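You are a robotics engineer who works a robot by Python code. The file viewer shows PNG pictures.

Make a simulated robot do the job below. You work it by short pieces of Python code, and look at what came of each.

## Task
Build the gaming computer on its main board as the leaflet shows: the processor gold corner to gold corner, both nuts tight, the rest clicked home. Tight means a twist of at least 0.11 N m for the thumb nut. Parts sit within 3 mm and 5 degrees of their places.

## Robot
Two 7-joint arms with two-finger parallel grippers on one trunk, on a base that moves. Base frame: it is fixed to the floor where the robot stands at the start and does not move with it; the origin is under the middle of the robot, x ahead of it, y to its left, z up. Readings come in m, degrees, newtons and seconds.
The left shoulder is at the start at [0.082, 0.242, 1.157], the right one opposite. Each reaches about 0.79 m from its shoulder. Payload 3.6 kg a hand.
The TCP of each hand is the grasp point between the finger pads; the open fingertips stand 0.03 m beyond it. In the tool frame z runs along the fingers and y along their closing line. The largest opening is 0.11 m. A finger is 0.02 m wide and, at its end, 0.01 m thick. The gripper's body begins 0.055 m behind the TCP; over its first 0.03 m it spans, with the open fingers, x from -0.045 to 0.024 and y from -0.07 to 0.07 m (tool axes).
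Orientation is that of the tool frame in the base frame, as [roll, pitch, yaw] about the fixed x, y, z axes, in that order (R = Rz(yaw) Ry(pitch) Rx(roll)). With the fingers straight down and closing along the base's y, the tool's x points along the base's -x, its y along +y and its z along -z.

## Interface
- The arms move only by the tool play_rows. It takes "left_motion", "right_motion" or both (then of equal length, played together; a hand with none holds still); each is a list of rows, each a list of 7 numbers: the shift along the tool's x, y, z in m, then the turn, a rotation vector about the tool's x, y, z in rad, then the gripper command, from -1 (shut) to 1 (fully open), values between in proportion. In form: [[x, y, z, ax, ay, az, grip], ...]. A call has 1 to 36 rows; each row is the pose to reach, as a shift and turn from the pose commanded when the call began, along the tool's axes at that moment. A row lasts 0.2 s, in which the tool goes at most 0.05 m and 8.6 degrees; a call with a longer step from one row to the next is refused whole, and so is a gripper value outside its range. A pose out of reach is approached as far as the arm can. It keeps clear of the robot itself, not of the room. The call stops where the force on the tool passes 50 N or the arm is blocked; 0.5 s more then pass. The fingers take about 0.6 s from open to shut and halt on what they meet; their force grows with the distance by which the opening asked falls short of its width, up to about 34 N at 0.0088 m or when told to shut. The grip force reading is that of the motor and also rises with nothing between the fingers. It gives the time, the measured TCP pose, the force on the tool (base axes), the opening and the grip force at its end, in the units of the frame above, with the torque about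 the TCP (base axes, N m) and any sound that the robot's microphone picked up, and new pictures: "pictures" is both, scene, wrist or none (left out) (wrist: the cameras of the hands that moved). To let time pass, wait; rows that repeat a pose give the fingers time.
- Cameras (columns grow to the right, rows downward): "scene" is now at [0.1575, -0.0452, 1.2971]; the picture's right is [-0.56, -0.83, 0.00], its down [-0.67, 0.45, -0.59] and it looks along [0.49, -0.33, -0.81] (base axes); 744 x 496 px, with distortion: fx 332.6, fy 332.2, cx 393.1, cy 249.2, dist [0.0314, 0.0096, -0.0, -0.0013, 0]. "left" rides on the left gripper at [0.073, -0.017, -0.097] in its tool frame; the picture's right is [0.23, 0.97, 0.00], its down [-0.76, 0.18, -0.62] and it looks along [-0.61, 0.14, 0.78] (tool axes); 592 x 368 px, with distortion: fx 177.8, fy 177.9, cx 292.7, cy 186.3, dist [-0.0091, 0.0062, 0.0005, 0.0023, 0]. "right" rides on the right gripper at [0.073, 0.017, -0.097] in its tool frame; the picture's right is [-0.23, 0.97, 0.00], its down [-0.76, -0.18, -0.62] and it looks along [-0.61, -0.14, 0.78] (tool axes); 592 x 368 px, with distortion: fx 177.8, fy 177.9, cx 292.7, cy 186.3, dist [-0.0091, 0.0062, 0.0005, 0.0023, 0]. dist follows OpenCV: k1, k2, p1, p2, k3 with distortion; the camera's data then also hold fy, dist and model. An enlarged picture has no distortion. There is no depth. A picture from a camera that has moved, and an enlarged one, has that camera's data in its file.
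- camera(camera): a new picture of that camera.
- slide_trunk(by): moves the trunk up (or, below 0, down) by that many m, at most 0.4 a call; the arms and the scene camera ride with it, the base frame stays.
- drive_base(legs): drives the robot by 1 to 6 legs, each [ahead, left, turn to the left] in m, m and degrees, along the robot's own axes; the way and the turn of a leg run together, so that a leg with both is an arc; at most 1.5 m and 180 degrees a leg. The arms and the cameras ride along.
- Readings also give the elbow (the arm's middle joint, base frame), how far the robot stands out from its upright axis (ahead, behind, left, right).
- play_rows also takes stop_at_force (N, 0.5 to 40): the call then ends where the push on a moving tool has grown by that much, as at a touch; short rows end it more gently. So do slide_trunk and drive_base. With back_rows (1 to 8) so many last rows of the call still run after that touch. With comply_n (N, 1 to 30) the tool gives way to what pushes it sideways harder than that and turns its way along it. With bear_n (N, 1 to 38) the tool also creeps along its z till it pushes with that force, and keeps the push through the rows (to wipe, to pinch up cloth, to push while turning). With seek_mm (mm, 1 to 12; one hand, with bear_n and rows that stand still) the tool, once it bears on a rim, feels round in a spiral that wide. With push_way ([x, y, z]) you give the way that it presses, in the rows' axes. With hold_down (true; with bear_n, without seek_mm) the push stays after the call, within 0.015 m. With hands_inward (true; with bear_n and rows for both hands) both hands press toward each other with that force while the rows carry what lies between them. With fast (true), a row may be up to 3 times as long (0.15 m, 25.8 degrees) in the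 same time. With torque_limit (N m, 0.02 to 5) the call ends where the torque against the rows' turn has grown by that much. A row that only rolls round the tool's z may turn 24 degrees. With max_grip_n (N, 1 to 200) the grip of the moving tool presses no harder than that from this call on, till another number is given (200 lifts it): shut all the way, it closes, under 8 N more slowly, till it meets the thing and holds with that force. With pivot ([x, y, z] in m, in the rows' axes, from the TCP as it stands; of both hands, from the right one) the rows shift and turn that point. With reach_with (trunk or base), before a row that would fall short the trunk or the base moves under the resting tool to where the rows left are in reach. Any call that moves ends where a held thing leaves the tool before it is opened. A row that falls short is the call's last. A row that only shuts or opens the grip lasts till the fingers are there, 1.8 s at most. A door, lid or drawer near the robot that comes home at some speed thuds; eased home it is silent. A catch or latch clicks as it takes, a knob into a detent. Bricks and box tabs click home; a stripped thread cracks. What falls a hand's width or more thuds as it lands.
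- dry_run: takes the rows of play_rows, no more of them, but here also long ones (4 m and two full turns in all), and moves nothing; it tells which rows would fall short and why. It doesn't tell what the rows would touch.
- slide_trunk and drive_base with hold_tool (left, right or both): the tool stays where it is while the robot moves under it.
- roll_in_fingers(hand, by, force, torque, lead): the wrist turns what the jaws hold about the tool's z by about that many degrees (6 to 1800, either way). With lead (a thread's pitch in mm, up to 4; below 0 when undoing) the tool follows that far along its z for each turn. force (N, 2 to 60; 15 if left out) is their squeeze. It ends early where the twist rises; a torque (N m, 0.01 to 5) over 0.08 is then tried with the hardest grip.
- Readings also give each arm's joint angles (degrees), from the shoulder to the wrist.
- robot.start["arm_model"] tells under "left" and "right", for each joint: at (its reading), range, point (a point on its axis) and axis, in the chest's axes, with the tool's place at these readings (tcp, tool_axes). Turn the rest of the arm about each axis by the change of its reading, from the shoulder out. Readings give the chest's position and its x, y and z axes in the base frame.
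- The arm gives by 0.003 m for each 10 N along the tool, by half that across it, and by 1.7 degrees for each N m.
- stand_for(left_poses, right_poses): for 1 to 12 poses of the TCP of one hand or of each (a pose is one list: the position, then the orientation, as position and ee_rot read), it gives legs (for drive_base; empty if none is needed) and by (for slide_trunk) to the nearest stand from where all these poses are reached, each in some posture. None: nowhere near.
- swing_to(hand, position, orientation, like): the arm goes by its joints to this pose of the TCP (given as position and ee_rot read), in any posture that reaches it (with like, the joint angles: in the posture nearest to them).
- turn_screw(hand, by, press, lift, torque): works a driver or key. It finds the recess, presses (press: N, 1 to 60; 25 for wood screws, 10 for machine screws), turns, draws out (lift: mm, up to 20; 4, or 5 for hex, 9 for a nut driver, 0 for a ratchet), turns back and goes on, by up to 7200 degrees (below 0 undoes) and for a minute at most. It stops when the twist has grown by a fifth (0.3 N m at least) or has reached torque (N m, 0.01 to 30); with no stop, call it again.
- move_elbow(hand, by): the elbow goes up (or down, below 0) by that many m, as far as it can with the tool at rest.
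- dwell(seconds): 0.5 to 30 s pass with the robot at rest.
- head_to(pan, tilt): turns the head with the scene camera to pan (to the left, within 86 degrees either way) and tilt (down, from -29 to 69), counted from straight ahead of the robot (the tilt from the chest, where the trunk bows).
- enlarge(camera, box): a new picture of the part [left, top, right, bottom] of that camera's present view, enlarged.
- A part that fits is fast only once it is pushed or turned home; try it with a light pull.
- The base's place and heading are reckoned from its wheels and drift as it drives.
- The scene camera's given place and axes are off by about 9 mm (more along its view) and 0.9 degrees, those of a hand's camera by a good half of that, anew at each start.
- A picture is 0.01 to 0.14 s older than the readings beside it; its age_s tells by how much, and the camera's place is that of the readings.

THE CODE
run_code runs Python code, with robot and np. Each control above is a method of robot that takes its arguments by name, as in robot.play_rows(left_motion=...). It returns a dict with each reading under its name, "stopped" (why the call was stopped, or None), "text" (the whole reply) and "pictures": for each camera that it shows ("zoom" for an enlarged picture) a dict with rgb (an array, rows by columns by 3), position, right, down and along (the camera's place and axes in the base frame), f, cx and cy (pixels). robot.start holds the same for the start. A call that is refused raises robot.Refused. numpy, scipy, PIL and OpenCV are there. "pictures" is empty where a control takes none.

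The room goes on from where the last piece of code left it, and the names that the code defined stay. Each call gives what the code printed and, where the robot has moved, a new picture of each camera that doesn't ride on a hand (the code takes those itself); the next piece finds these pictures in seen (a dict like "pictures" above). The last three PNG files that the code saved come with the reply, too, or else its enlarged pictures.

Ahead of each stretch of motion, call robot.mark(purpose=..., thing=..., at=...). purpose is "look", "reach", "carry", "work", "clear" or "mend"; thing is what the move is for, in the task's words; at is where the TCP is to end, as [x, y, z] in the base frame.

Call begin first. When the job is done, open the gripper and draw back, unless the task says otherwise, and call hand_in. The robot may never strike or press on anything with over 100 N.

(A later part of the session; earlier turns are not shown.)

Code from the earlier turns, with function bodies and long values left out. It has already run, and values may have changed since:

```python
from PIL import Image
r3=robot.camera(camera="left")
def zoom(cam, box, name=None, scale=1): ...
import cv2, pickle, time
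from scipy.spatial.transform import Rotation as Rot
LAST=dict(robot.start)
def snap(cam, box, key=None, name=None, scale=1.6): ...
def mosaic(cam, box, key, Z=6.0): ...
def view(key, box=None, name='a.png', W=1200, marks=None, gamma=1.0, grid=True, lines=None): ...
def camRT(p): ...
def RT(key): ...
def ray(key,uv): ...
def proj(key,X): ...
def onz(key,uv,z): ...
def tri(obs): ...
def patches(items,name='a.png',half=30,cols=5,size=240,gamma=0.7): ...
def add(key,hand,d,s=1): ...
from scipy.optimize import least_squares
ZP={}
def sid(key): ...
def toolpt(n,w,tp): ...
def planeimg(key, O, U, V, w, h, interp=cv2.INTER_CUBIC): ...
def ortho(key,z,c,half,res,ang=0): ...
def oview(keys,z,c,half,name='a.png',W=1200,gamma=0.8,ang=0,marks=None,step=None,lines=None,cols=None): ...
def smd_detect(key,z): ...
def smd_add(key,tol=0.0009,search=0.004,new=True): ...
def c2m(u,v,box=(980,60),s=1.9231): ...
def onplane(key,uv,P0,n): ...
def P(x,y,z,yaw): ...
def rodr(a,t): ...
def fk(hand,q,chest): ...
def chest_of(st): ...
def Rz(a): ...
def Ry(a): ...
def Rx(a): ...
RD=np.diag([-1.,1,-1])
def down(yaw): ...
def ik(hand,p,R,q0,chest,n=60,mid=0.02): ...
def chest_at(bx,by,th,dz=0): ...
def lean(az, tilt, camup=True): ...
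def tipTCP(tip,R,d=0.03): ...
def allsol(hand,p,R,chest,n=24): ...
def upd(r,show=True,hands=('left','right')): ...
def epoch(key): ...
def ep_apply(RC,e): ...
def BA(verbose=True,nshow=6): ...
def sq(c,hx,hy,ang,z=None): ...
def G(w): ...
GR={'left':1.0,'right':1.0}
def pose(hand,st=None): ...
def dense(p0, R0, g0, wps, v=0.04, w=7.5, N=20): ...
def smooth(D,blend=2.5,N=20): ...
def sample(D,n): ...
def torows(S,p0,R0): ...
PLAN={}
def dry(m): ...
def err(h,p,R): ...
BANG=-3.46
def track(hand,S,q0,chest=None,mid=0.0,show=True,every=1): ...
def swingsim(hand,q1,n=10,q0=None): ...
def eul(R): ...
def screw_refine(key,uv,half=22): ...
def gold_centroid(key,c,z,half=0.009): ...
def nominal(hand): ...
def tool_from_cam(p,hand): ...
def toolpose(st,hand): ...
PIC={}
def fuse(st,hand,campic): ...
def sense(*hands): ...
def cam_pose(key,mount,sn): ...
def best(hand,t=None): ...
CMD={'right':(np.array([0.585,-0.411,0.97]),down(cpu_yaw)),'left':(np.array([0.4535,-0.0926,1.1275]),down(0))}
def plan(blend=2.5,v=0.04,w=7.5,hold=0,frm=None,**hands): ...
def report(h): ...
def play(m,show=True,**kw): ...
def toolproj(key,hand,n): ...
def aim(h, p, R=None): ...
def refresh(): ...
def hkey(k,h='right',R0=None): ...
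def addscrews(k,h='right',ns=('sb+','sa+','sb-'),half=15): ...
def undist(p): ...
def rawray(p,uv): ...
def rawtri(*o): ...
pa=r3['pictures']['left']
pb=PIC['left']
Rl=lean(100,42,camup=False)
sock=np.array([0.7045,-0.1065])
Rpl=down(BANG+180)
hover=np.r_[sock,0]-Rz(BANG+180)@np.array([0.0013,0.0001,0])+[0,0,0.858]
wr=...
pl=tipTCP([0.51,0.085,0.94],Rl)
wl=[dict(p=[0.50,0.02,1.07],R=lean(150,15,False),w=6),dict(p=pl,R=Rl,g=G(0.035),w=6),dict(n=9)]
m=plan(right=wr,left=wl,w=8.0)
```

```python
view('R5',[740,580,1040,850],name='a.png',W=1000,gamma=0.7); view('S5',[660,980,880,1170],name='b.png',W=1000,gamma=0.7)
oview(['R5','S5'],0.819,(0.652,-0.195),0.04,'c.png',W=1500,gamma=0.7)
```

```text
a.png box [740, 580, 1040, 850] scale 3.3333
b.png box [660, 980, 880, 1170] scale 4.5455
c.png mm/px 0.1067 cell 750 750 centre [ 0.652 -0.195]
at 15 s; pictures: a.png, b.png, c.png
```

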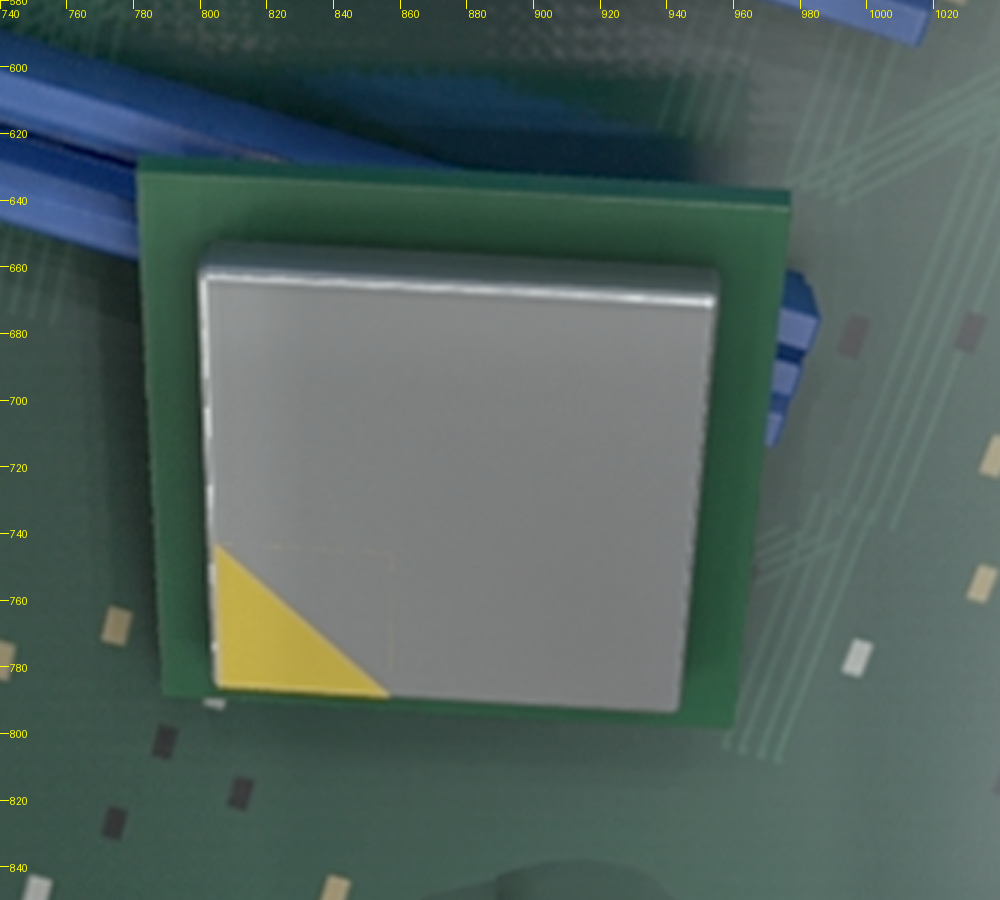

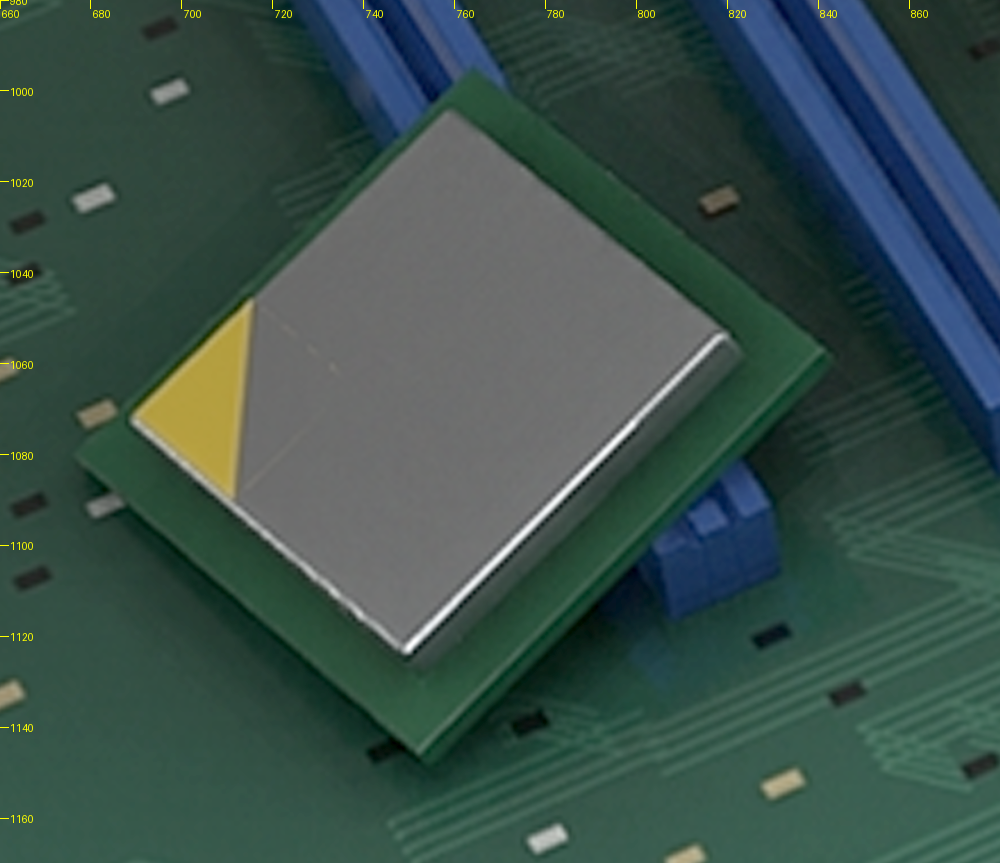

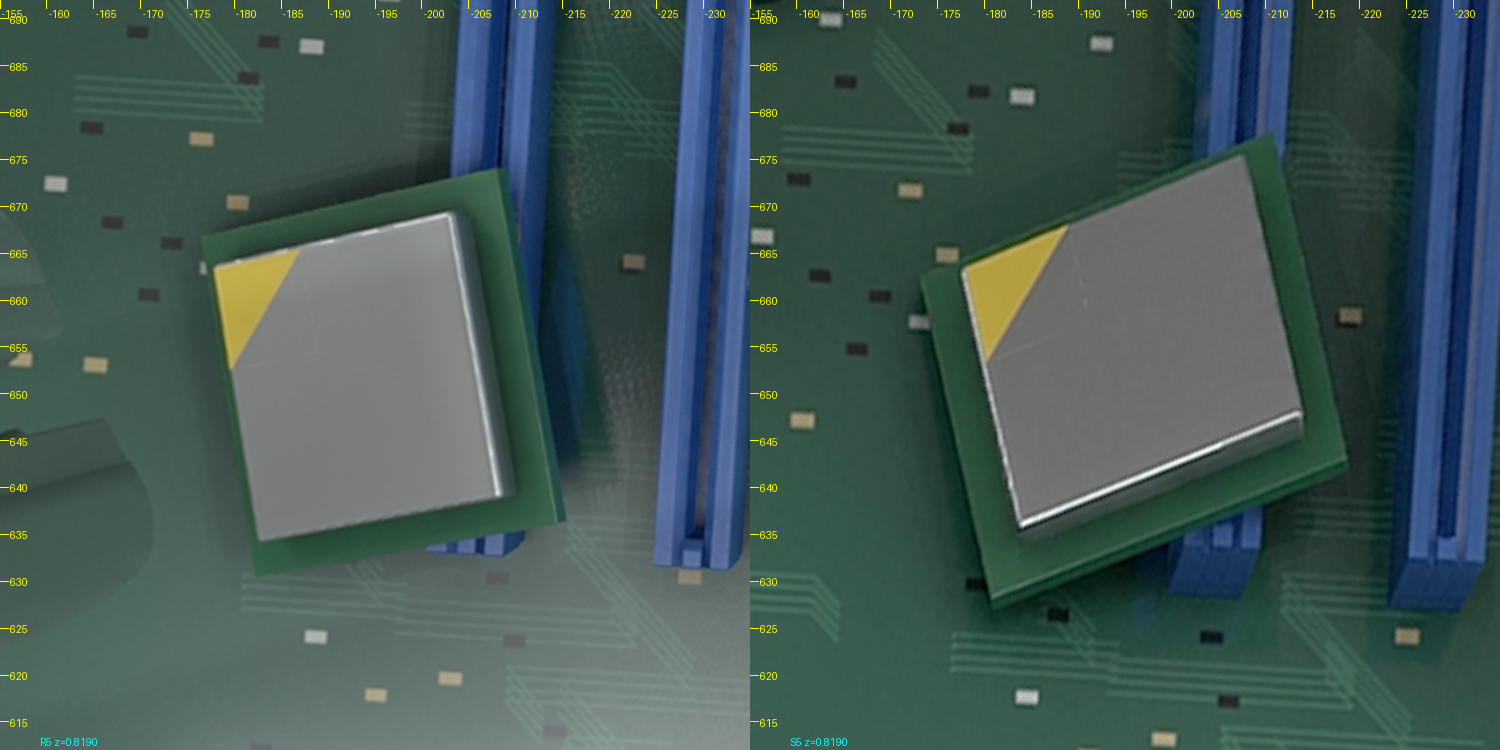

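```python
def fitpose(obs,x0,free=None):
    # obs: list of (key, model point, uv); x=[t(3), rotvec(3)]
    x0=np.array(x0,float); free=list(range(6)) if free is None else free
    def f(y):
        x=x0.copy(); x[free]=y; R=Rot.from_rotvec(x[3:]).as_matrix()
        return np.concatenate([proj(k,R@np.array(X)+x[:3])-uv for k,X,uv in obs])
    s=least_squares(f,x0[free],x_scale=[1e-3 if i<3 else 1e-2 for i in free]); x=x0.copy(); x[free]=s.x
    print('res px',np.round(s.fun,1))
    return x[:3],Rot.from_rotvec(x[3:]).as_matrix()
def d2m(u,v,box,s): return np.array([u/s+box[0],v/s+box[1]])
a=lambda u,v:d2m(u,v,(740,580),3.3333); b=lambda u,v:d2m(u,v,(660,980),4.5455)
H=.01875;Lh=.0146;dz=-0.003
# model frame: gold corner at (+x,+y); origin at lid top centre
obs=[('R5',(H,H,dz),a(162,694)),('R5',(H,-H,dz),a(136,171)),('R5',(-H,-H,dz),a(790,208)),('R5',(-H,H,dz),a(734,728)),
('R5',(Lh,Lh,0),a(215,687)),('R5',(Lh,-Lh,0),a(202,278)),('R5',(-Lh,-Lh,0),a(714,303)),('R5',(-Lh,Lh,0),a(679,712)),
('S5',(H,H,dz),b(76,453)),('S5',(H,-H,dz),b(473,65)),('S5',(-H,-H,dz),b(826,351)),('S5',(-H,H,dz),b(421,750)),
('S5',(Lh,Lh,0),b(131,419)),('S5',(Lh,-Lh,0),b(449,107)),('S5',(-Lh,-Lh,0),b(724,334)),('S5',(-Lh,Lh,0),b(405,652))]
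tc,Rc_=fitpose(obs,[0.652,-0.193,0.822,0,0,0.2]); print(tc,np.round(eul(Rc_),2)); print(Rc_)
for sx,sy in((1,1),(1,-1),(-1,-1),(-1,1)): print(sx,sy,tc+Rc_@np.array([sx*H,sy*H,-0.0048]))
# slot corners
print('slot end top',tri({'R5':a(821,318),'S5':b(775,512)}))
print(ZP['smd'])
```

```text
res px [ 0.   1.5 -0.4  0.8  1.   0.3  0.2  1.1  1.2 -1.6  0.7 -1.3 -0.3 -0.5 -1.3 -1.3 -1.1 -0.  -0.4 -1.2 -0.4 -1.3 -0.9  0.8  0.7  0.1 -0.3  0.8 -0.2  0.1  0.
  0.2]
[ 0.652  -0.1944  0.8234] [-15.54   3.86  10.99]
[[ 0.9794 -0.2013  0.0127]
 [ 0.1901  0.9423  0.2754]
 [-0.0674 -0.2674  0.9612]]
1 1 [ 0.6666 -0.1745  0.8126]
1 -1 [ 0.6741 -0.2099  0.8226]
-1 -1 [ 0.6374 -0.217   0.8251]
-1 1 [ 0.6298 -0.1816  0.8151]
slot end top (array([ 0.6326, -0.209 ,  0.8195]), [np.float64(0.2215386389444769), np.float64(0.22153863894432796)])
0.8122012164368074
at 15 s; pictures: none, as the robot has not moved
```

```python
CMD['right']=best('right'); CMD['left']=best('left'); GR['right']=G(0.01)
Rg=Rc_@down(90)
tipg=tc+Rc_@np.array([-0.0022,0.0008,-0.0066]); pg=tipTCP(tipg,Rg)
print(pg,eul(Rg))
robot.mark(purpose='mend',thing='processor',at=[float(x) for x in pg])
m=plan(right=[dict(p=pg-Rg[:,2]*0.04,R=Rg,g=G(0.048),v=0.02,w=5),dict(p=pg-Rg[:,2]*0.012,v=0.012)],hold=1)
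r=play(m)
mosaic('right',[150,10,450,230],'R6'); mosaic('scene',[200,120,420,360],'S6'); refresh()
for k in('S6','R6'): smd_add(k,tol=0.0012,search=0.004,new=False)
BA(False); report('right')
def wire(t,R,h,z): return (sq((0,0,z),h,h,0)@R.T+t)
def L(key,*Ws,col=(255,0,255)): return [(proj(key,W),col) for W in Ws]
def around(key,X,half):
    u,v=proj(key,X); return [int(u-half),int(v-half),int(u+half),int(v+half)]
for k,n,hf in(('R6','a.png',330),('S6','b.png',170)):
    view(k,around(k,tc,hf),n,gamma=0.7,lines=L(k,wire(tc,Rc_,.01875,-.003),wire(tc,Rc_,.0146,0)))
```

```text
[ 0.65   -0.1876  0.8459] [175.98956675899694, -15.506801932943974, -77.9400388743565]
t 17.5 stopped: None
  right [0.65, -0.1848, 0.8562] [176.1, -15.4, -78.1] F [-0.2, -0.1, 0.4] T [-0.01, -0.03, 0.01] w 0.0477 0.1 q [82.4, 20.3, -85.2, 79.2, 109.2, -123.4, -0.1]
  >> right joints allow a turn about the tool's z of: [180.0, -180.0]
  right est [ 0.6505 -0.1847  0.8565] cmd [ 0.6502 -0.1843  0.8574] est-cmd mm [ 0.27 -0.38 -0.86] deg [ 0.16 -0.15 -0.12]
S6 found 79 matched 79 shift mm [ 0.15 -0.1 ]
R6 found 32 matched 32 shift mm [0.06 0.74]
  right est [ 0.6503 -0.1845  0.8575] cmd [ 0.6502 -0.1843  0.8574] est-cmd mm [ 0.12 -0.16  0.04] deg [ 0.19 -0.15 -0.14]
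a.png box [515, 563, 1175, 1223] scale 1.5152
b.png box [581, 540, 921, 880] scale 2.9412
at 18 s; pictures: scene, a.png, b.png
```

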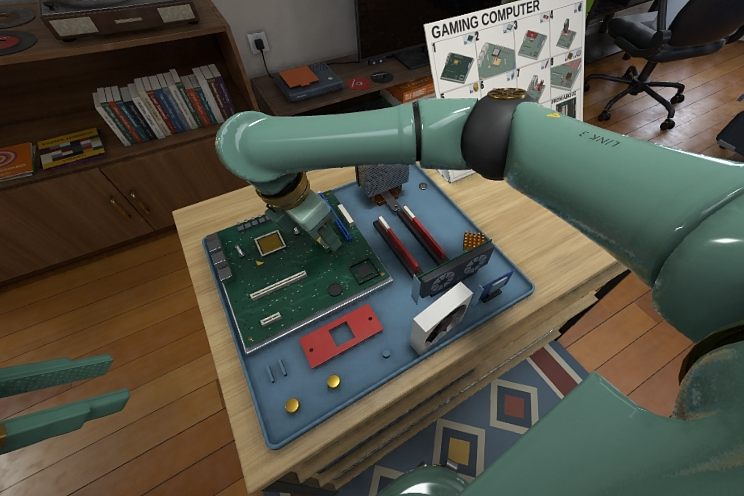

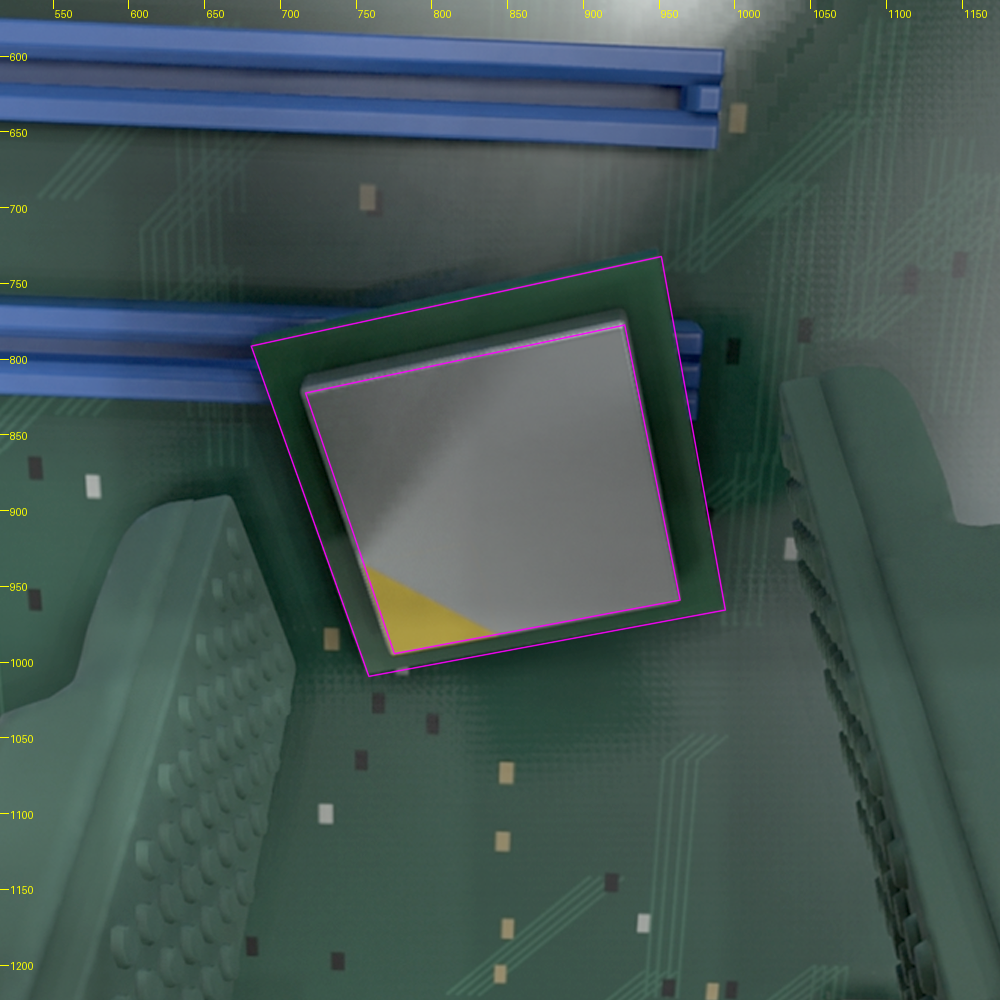

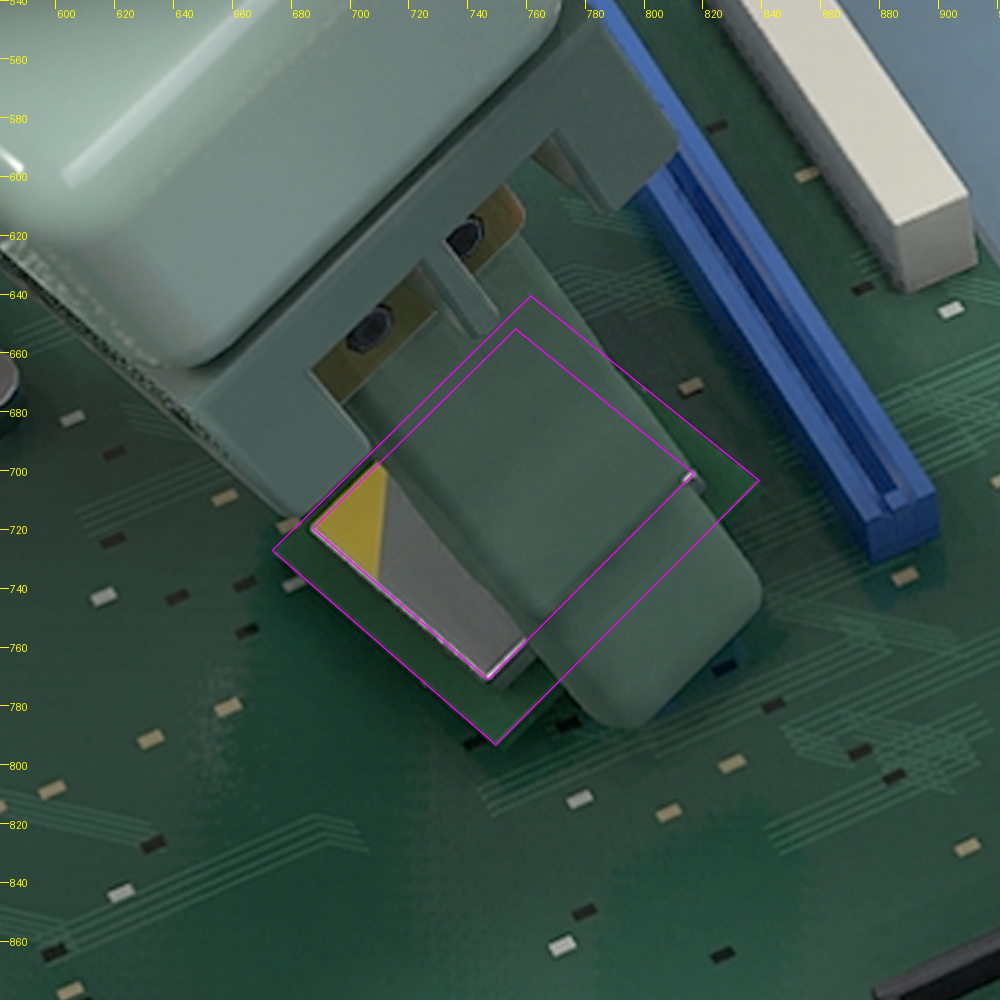

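```python
m=plan(right=[dict(p=pg,v=0.004)],blend=1.5,hold=2)
r=play(m)
if np.linalg.norm(r['right_contact_force'])<5:
    m=plan(right=[dict(g=-1,n=1)],blend=0.05,hold=2)
    r=play(m,max_grip_n=16)
mosaic('right',[190,60,400,230],'R7'); refresh(); smd_add('R7',tol=0.0012,new=False); BA(False); report('right')
view('R7',around('R7',tc,330),'a.png',gamma=0.7,lines=L('R7',wire(tc,Rc_,.01875,-.003),wire(tc,Rc_,.0146,0)))
hkey('R7'); oview('R7@',-0.0234,(0,0),0.03,'b.png',W=900,gamma=0.6,lines=[(sq((0,0,0),.0146,.0146,0),(255,0,255))])
```

```text
t 19.2 stopped: None
  right [0.6509, -0.1883, 0.8453] [176.2, -15.4, -78.1] F [-0.2, 0.7, -0.4] T [-0.06, -0.02, 0.01] w 0.0477 0.1 q [80.9, 20.6, -84.9, 78.4, 106.9, -121.9, -1.8]
  >> right joints allow a turn about the tool's z of: [180.0, -180.0]
  right est [ 0.6516 -0.1889  0.8457] cmd [ 0.65   -0.1876  0.8459] est-cmd mm [ 1.6  -1.21 -0.16] deg [ 0.18 -0.18 -0.12]
t 20.8 stopped: None
  right [0.6504, -0.1879, 0.8458] [175.9, -15.6, -78.2] F [-2.3, 0.1, 1.3] T [-0.03, 0.13, -0.01] w 0.0366 16.3 q [81.1, 20.3, -85.1, 78.0, 107.5, -122.4, -1.5]
  >> right joints allow a turn about the tool's z of: [180.0, -180.0]
  right est [ 0.6505 -0.1882  0.8466] cmd [ 0.65   -0.1876  0.8459] est-cmd mm [ 0.52 -0.6   0.69] deg [-0.11  0.04 -0.31]
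R7 found 16 matched 16 shift mm [ 0.24 -0.53]
  right est [ 0.6507 -0.1887  0.8466] cmd [ 0.65   -0.1876  0.8459] est-cmd mm [ 0.72 -1.02  0.69] deg [-0.12  0.05 -0.29]
a.png box [275, 313, 935, 973] scale 1.5152
b.png mm/px 0.0667 cell 900 900 centre [0 0]
at 21 s; pictures: scene, a.png, b.png
```

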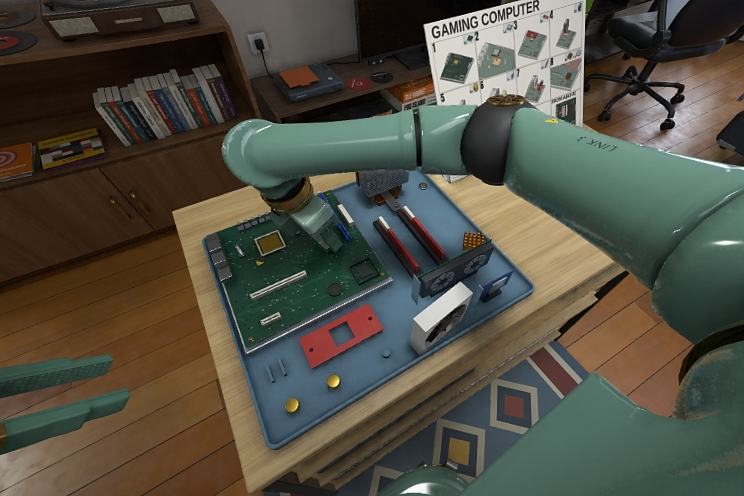

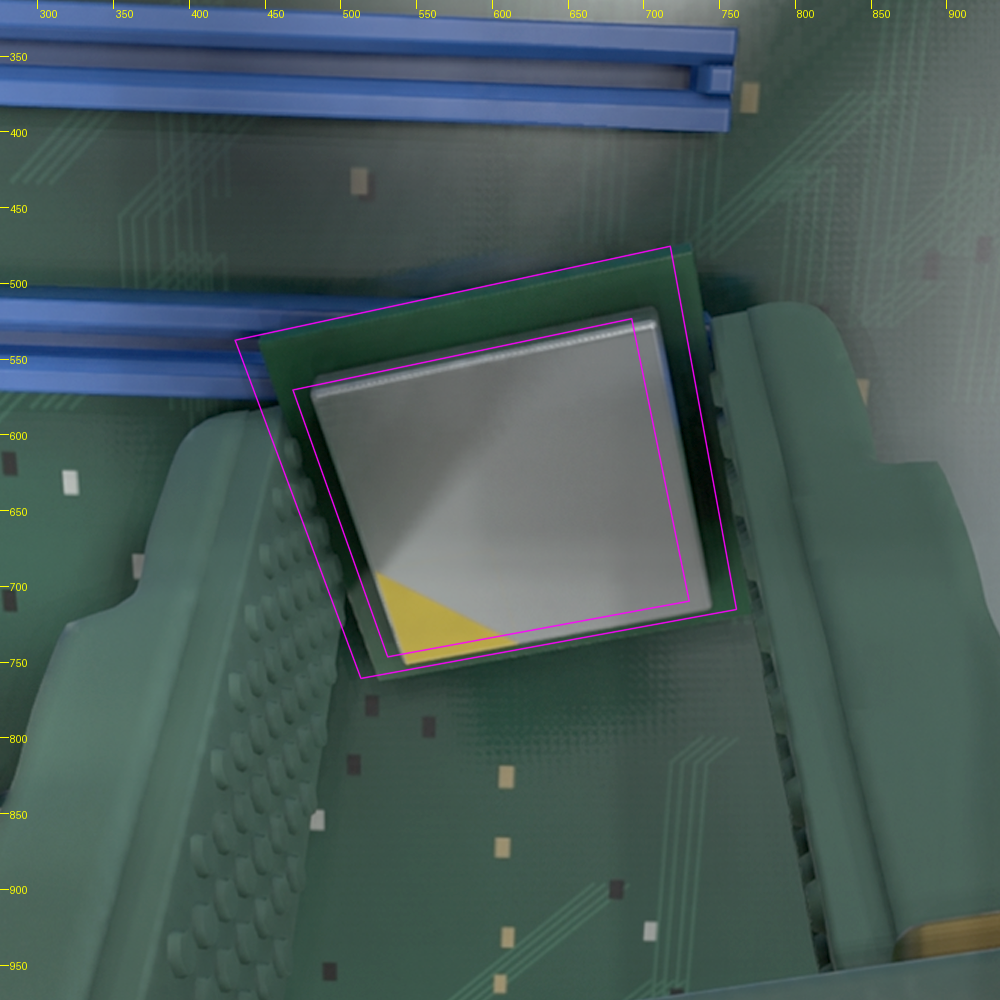

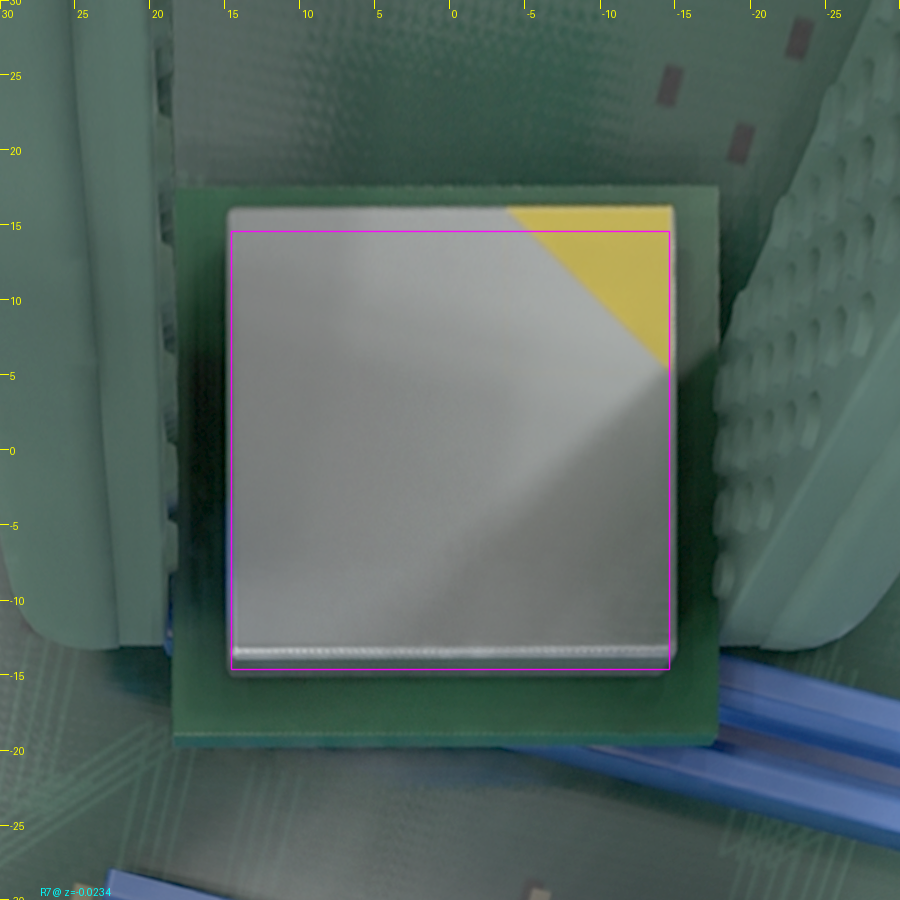

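```python
hover=np.r_[sock,0]-Rz(BANG+180)@np.array([0.0013,0.0,0])+[0,0,0.852]
wr=[dict(p=pg-Rg[:,2]*0.017,v=0.012),dict(p=[0.655,-0.150,0.864],R=down(128),v=0.025),dict(p=[0.668,-0.113,0.862],R=down(160),v=0.025),dict(p=hover+[0,0,0.007],R=Rpl,v=0.02),dict(p=hover,v=0.007)]
m=plan(right=wr,w=8,blend=2,hold=1)
S=PLAN['right']; dm=[]
for s in S:
    R=Rot.from_quat(s[3:7]).as_matrix(); l=R.T@(np.array([0.7014,-0.1563,0.84])-s[:3])
    dm.append(np.hypot(max(abs(l[0])-0.011,0),max(abs(l[1])-0.034,0)))
print(len(S),np.round(np.array(dm)*1e3))
robot.mark(purpose='carry',thing='processor',at=[0.706,-0.1065,0.846])
r=play(m)
mosaic('right',[150,60,440,230],'R8'); mosaic('scene',[200,160,400,360],'S8'); mosaic('left',[270,90,400,185],'L8'); refresh()
for k in('S8','R8','L8'): smd_add(k,tol=0.0012,search=0.004,new=False)
BA(False); report('right')
X=np.r_[sock,0.818]
view('R8',around('R8',X,330),'a.png',gamma=0.7); view('S8',around('S8',X,190),'b.png',gamma=0.7); view('L8',around('L8',X,170),'c.png',gamma=0.7)
```

```text
16 [25. 24. 22. 19. 13. 17. 26. 33. 37. 37. 28. 14. 15. 16. 16. 16.]
t 24.2 stopped: None
  right [0.7077, -0.1067, 0.8511] [179.9, -0.1, -3.6] F [0.0, -0.3, -0.4] T [-0.02, -0.04, 0.01] w 0.0369 16.4 q [76.9, 6.5, -68.0, 55.9, 96.8, -112.0, -95.4]
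  >> right joints allow a turn about the tool's z of: [270.0, -70.0]
  right est [ 0.7074 -0.1069  0.852 ] cmd [ 0.7058 -0.1066  0.852 ] est-cmd mm [ 1.57 -0.31  0.05] deg [-0.06 -0.12 -0.23]
S8 found 93 matched 92 shift mm [ 0.17 -0.06]
R8 found 27 matched 25 shift mm [-0.2  -0.39]
L8 found 42 matched 41 shift mm [-0.58  1.58]
  right est [ 0.7072 -0.1072  0.8522] cmd [ 0.7058 -0.1066  0.852 ] est-cmd mm [ 1.41 -0.6   0.16] deg [-0.04 -0.14 -0.22]
a.png box [531, 285, 1191, 945] scale 1.5152
b.png box [220, 305, 600, 685] scale 2.6316
c.png box [318, 186, 658, 526] scale 2.9412
at 24 s; pictures: scene, a.png, b.png, c.png
```

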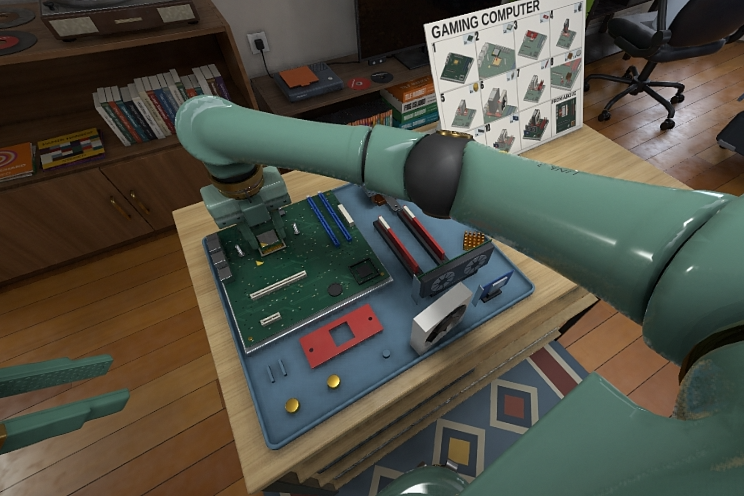

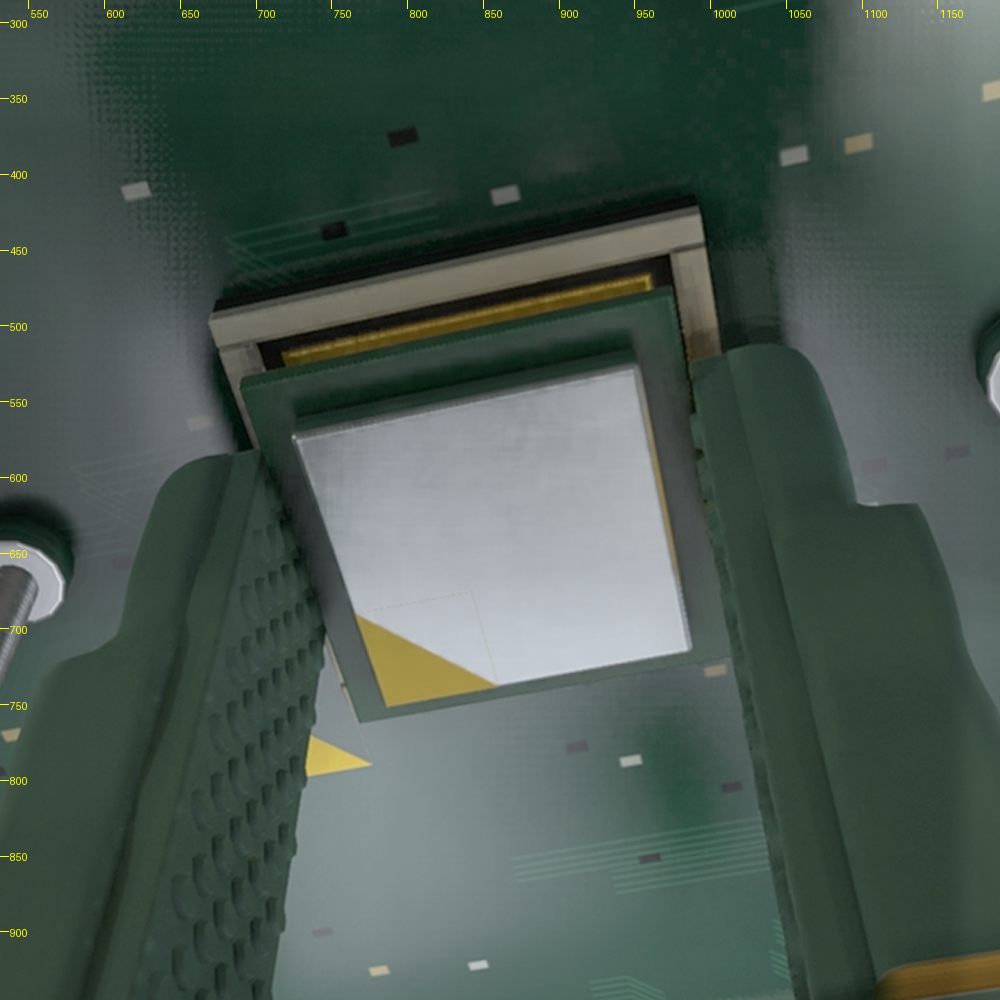

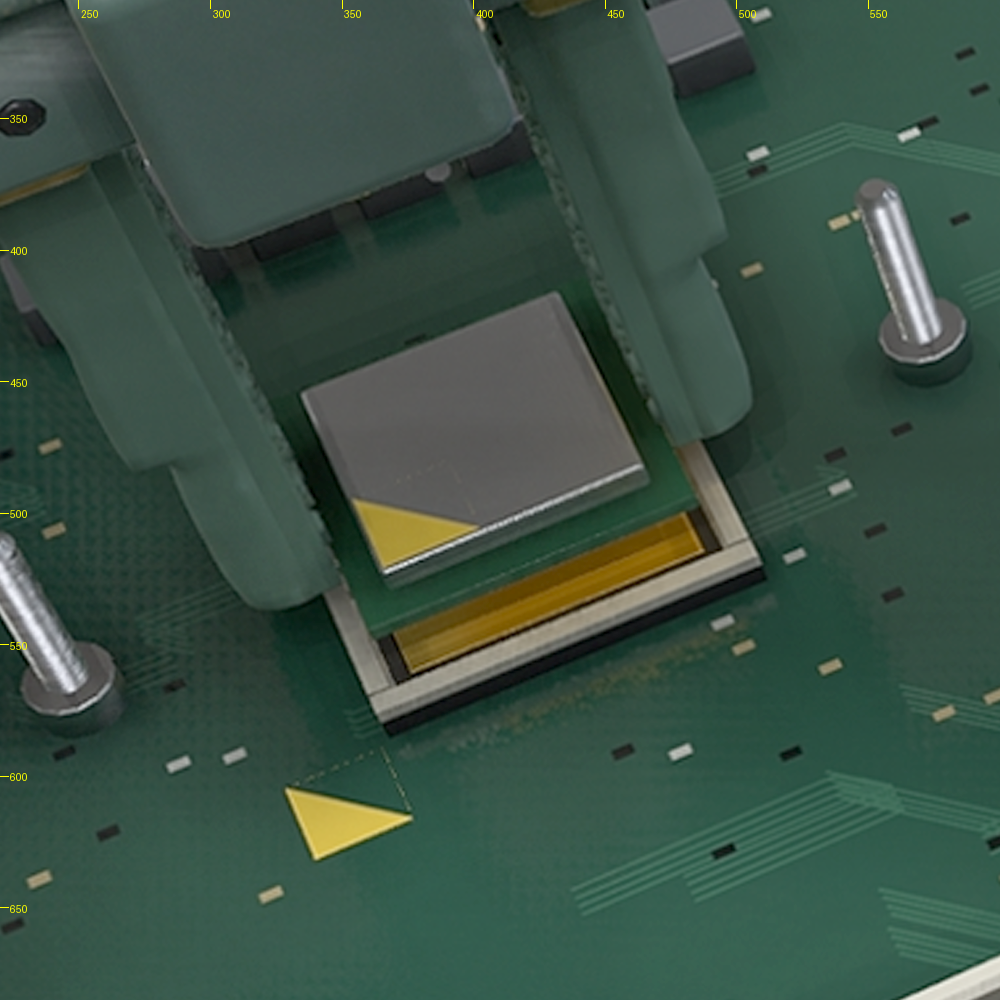

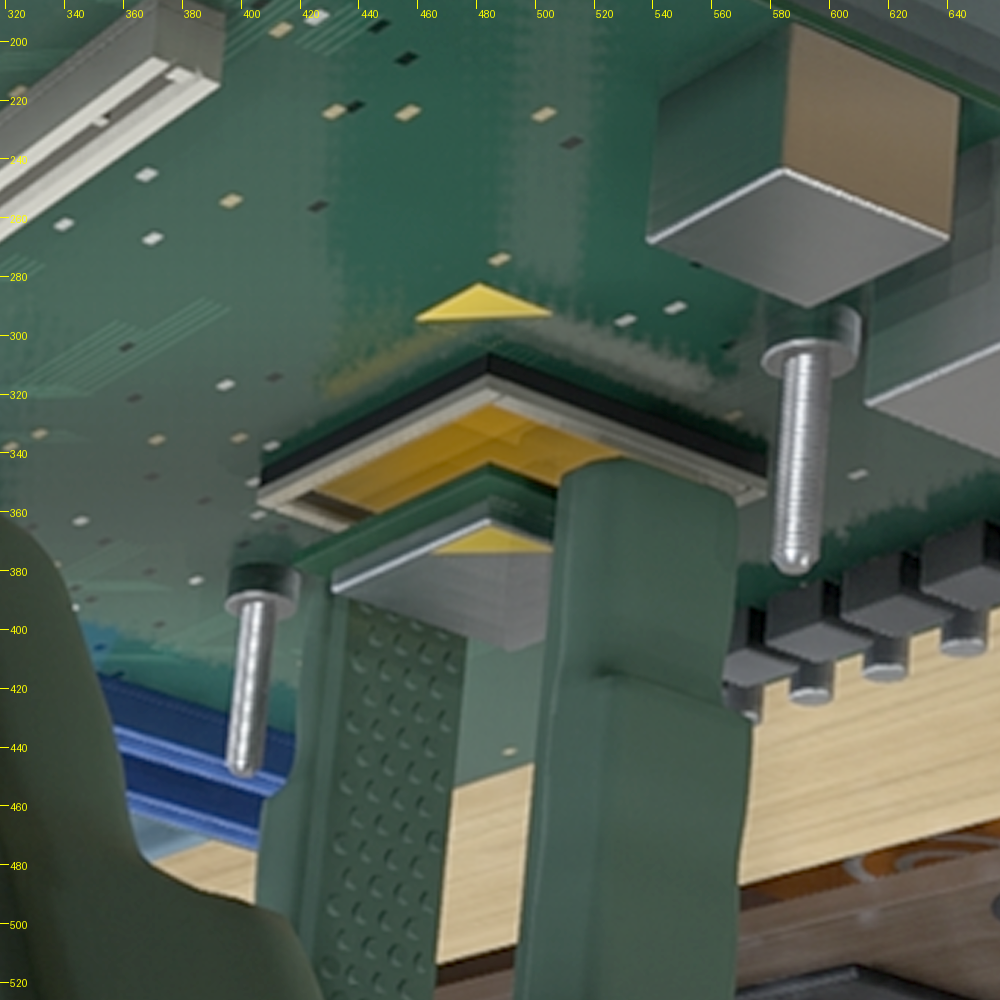

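```python
a=lambda u,v:d2m(u,v,(531,285),1.5152); b=lambda u,v:d2m(u,v,(220,305),2.6316); c=lambda u,v:d2m(u,v,(318,186),2.9412)
Lh=.0147
obs=[('R8',(Lh,Lh,0),a(386,707)),('R8',(Lh,-Lh,0),a(294,437)),('R8',(-Lh,-Lh,0),a(636,365)),('R8',(-Lh,Lh,0),a(691,650)),('R8',(H,H,dz),a(360,722)),('R8',(H,-H,dz),a(240,387)),('R8',(-H,-H,dz),a(670,295)),
('S8',(Lh,Lh,0),b(385,571)),('S8',(Lh,-Lh,0),b(301,394)),('S8',(-Lh,-Lh,0),b(557,291)),('S8',(-Lh,Lh,0),b(641,466)),('S8',(H,H,dz),b(372,630)),('S8',(-H,H,dz),b(695,498)),
('L8',(Lh,Lh,0),c(489,519)),('L8',(-Lh,Lh,0),c(332,591)),('L8',(H,H,dz),c(490,471))]
tc,Rc_=fitpose(obs,[0.705,-0.107,0.828,0,0,1.51]); print(tc,np.round(eul(Rc_),2))
pe,Re=best('right'); print('in hand',(Re@RD.T).T@(tc-pe))
F=.022
obs=[('R8',(F,F,0),a(209,321)),('R8',(F,-F,0),a(701,212)),('S8',(-F,F,0),b(380,712)),('S8',(-F,-F,0),b(760,558)),('L8',(-F,F,0),c(489,388)),('L8',(-F,-F,0),c(258,498)),('L8',(F,F,0),c(767,493))]
ts,Rs=fitpose(obs,[0.705,-0.107,0.816,0,0,-0.06],free=[0,1,2,5]); print(ts,np.round(eul(Rs),2))
oview(['R8','S8','R5','L2'],ts[2],ts,0.028,'a.png',W=1000,cols=2,gamma=0.7,ang=BANG,lines=[(sq(ts,F,F,BANG),(255,0,255)),(sq(ts,.019,.019,BANG),(0,255,255))])
```

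```text
res px [ 0.3 -1.8 -0.6 -0.5 -0.5  0.6 -0.3 -0.1 -0.   1.5 -1.9  0.   2.3 -0.2 -0.1  1.2  0.8  0.  -0.4  0.5  0.6  0.4 -1.3  0.4  0.7 -1.7 -0.5 -0.3 -0.1 -0.8 -1.4
  1.2]
[ 0.706  -0.1071  0.829 ] [-0.11  0.42 86.63]
in hand [ 0.0012 -0.     -0.0232]
res px [ 0.  -0.7 -0.1  0.1 -1.1  1.  -0.4 -0.9 -1.3 -0.6 -0.9  0.9 -0.4 -0.3]
[ 0.7054 -0.1073  0.8168] [ 0.   0.  -3.5]
a.png mm/px 0.1120 cell 500 500 centre [ 0.7054 -0.1073]
at 24 s; pictures: a.png
```

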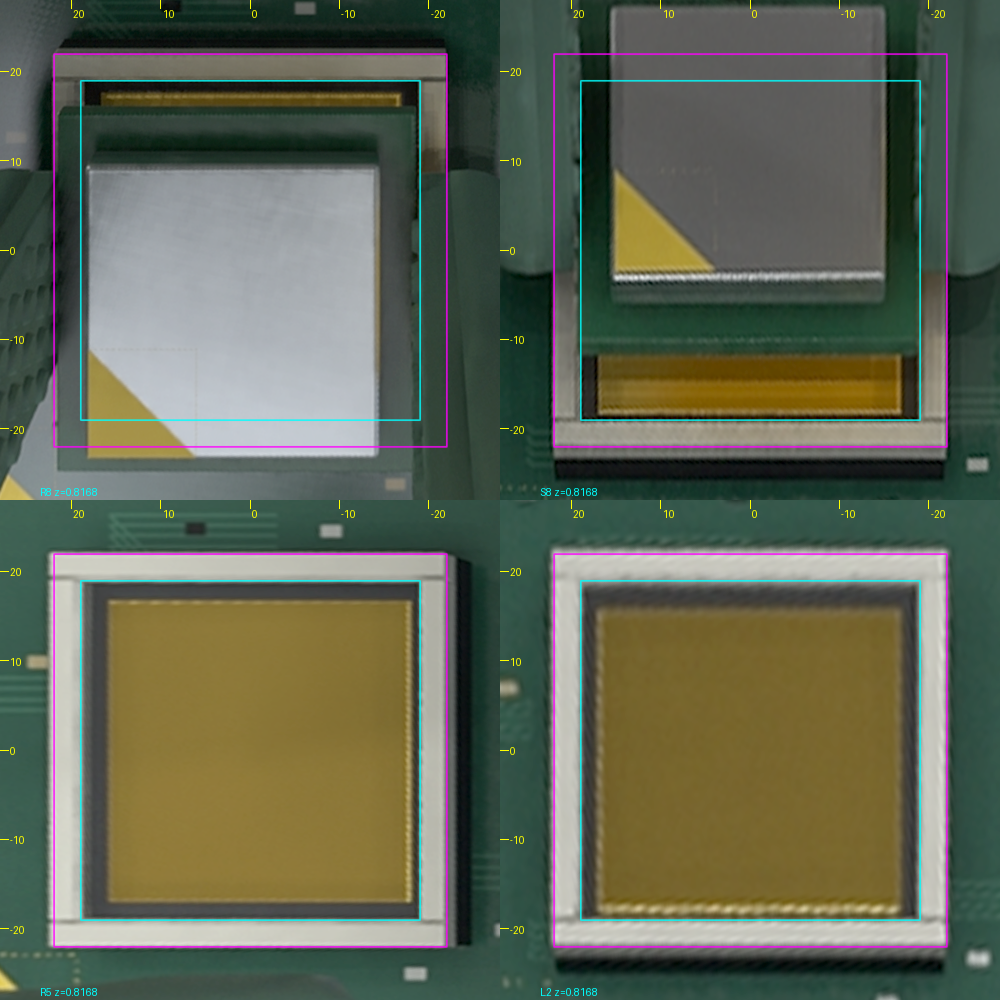

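```python
SOCK=ts.copy(); inh=(Re@RD.T).T@(tc-pe)
tgt=pe+np.array([ts[0]-tc[0],ts[1]-tc[1],0]); tgt[2]=0.8471
wp=aim('right',tgt); m=plan(right=[dict(**wp,v=0.003)],blend=1.5,hold=2)
r=play(m)
def shot(i,R=None,S=None,Lf=None,ba=True):
    ks=[]
    for nm,cam,box in(('R','right',R),('S','scene',S),('L','left',Lf)):
        if box: mosaic(cam,box,nm+str(i)); ks.append(nm+str(i))
    refresh()
    for k in ks: smd_add(k,tol=0.0012,search=0.004,new=False)
    if ba: BA(False)
    return ks
shot(9,R=[150,60,440,230],S=[200,160,400,360]); report('right')
pe,Re=best('right'); tc=pe+Re@RD.T@inh; print('cpu-socket mm',(tc-SOCK)*1e3)
Rc_=Re@RD.T@Rz(-90)
for k,n,hf in(('R9','a.png',250),('S9','b.png',130)):
    view(k,around(k,SOCK,hf),n,gamma=0.7,lines=L(k,wire(tc,Rc_,.01875,-.003),wire(tc,Rc_,.0147,0))+L(k,sq(SOCK,F,F,BANG),col=(0,255,255)))
```

```text
t 25.4 stopped: None
  right [0.7057, -0.1066, 0.8462] [179.9, -0.1, -3.6] F [-0.1, -0.3, 1.2] T [-0.02, -0.02, -0.01] w 0.0369 17.1 q [76.4, 6.5, -68.1, 55.6, 96.2, -111.2, -95.9]
  >> right joints allow a turn about the tool's z of: [270.0, -70.0]
  right est [ 0.7063 -0.1071  0.8468] cmd [ 0.7052 -0.1068  0.8469] est-cmd mm [ 1.14 -0.35 -0.16] deg [-0.07 -0.1  -0.22]
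R9 found 25 matched 24 shift mm [ 0.11 -0.43]
S9 found 93 matched 92 shift mm [ 0.05 -0.05]
  right est [ 0.7066 -0.1075  0.847 ] cmd [ 0.7052 -0.1068  0.8469] est-cmd mm [ 1.38 -0.7   0.05] deg [-0.05 -0.1  -0.25]
cpu-socket mm [-0.0446 -0.1045  7.046 ]
a.png box [611, 369, 1111, 869] scale 2.0000
b.png box [283, 364, 543, 624] scale 3.8462
at 25 s; pictures: scene, a.png, b.png
```

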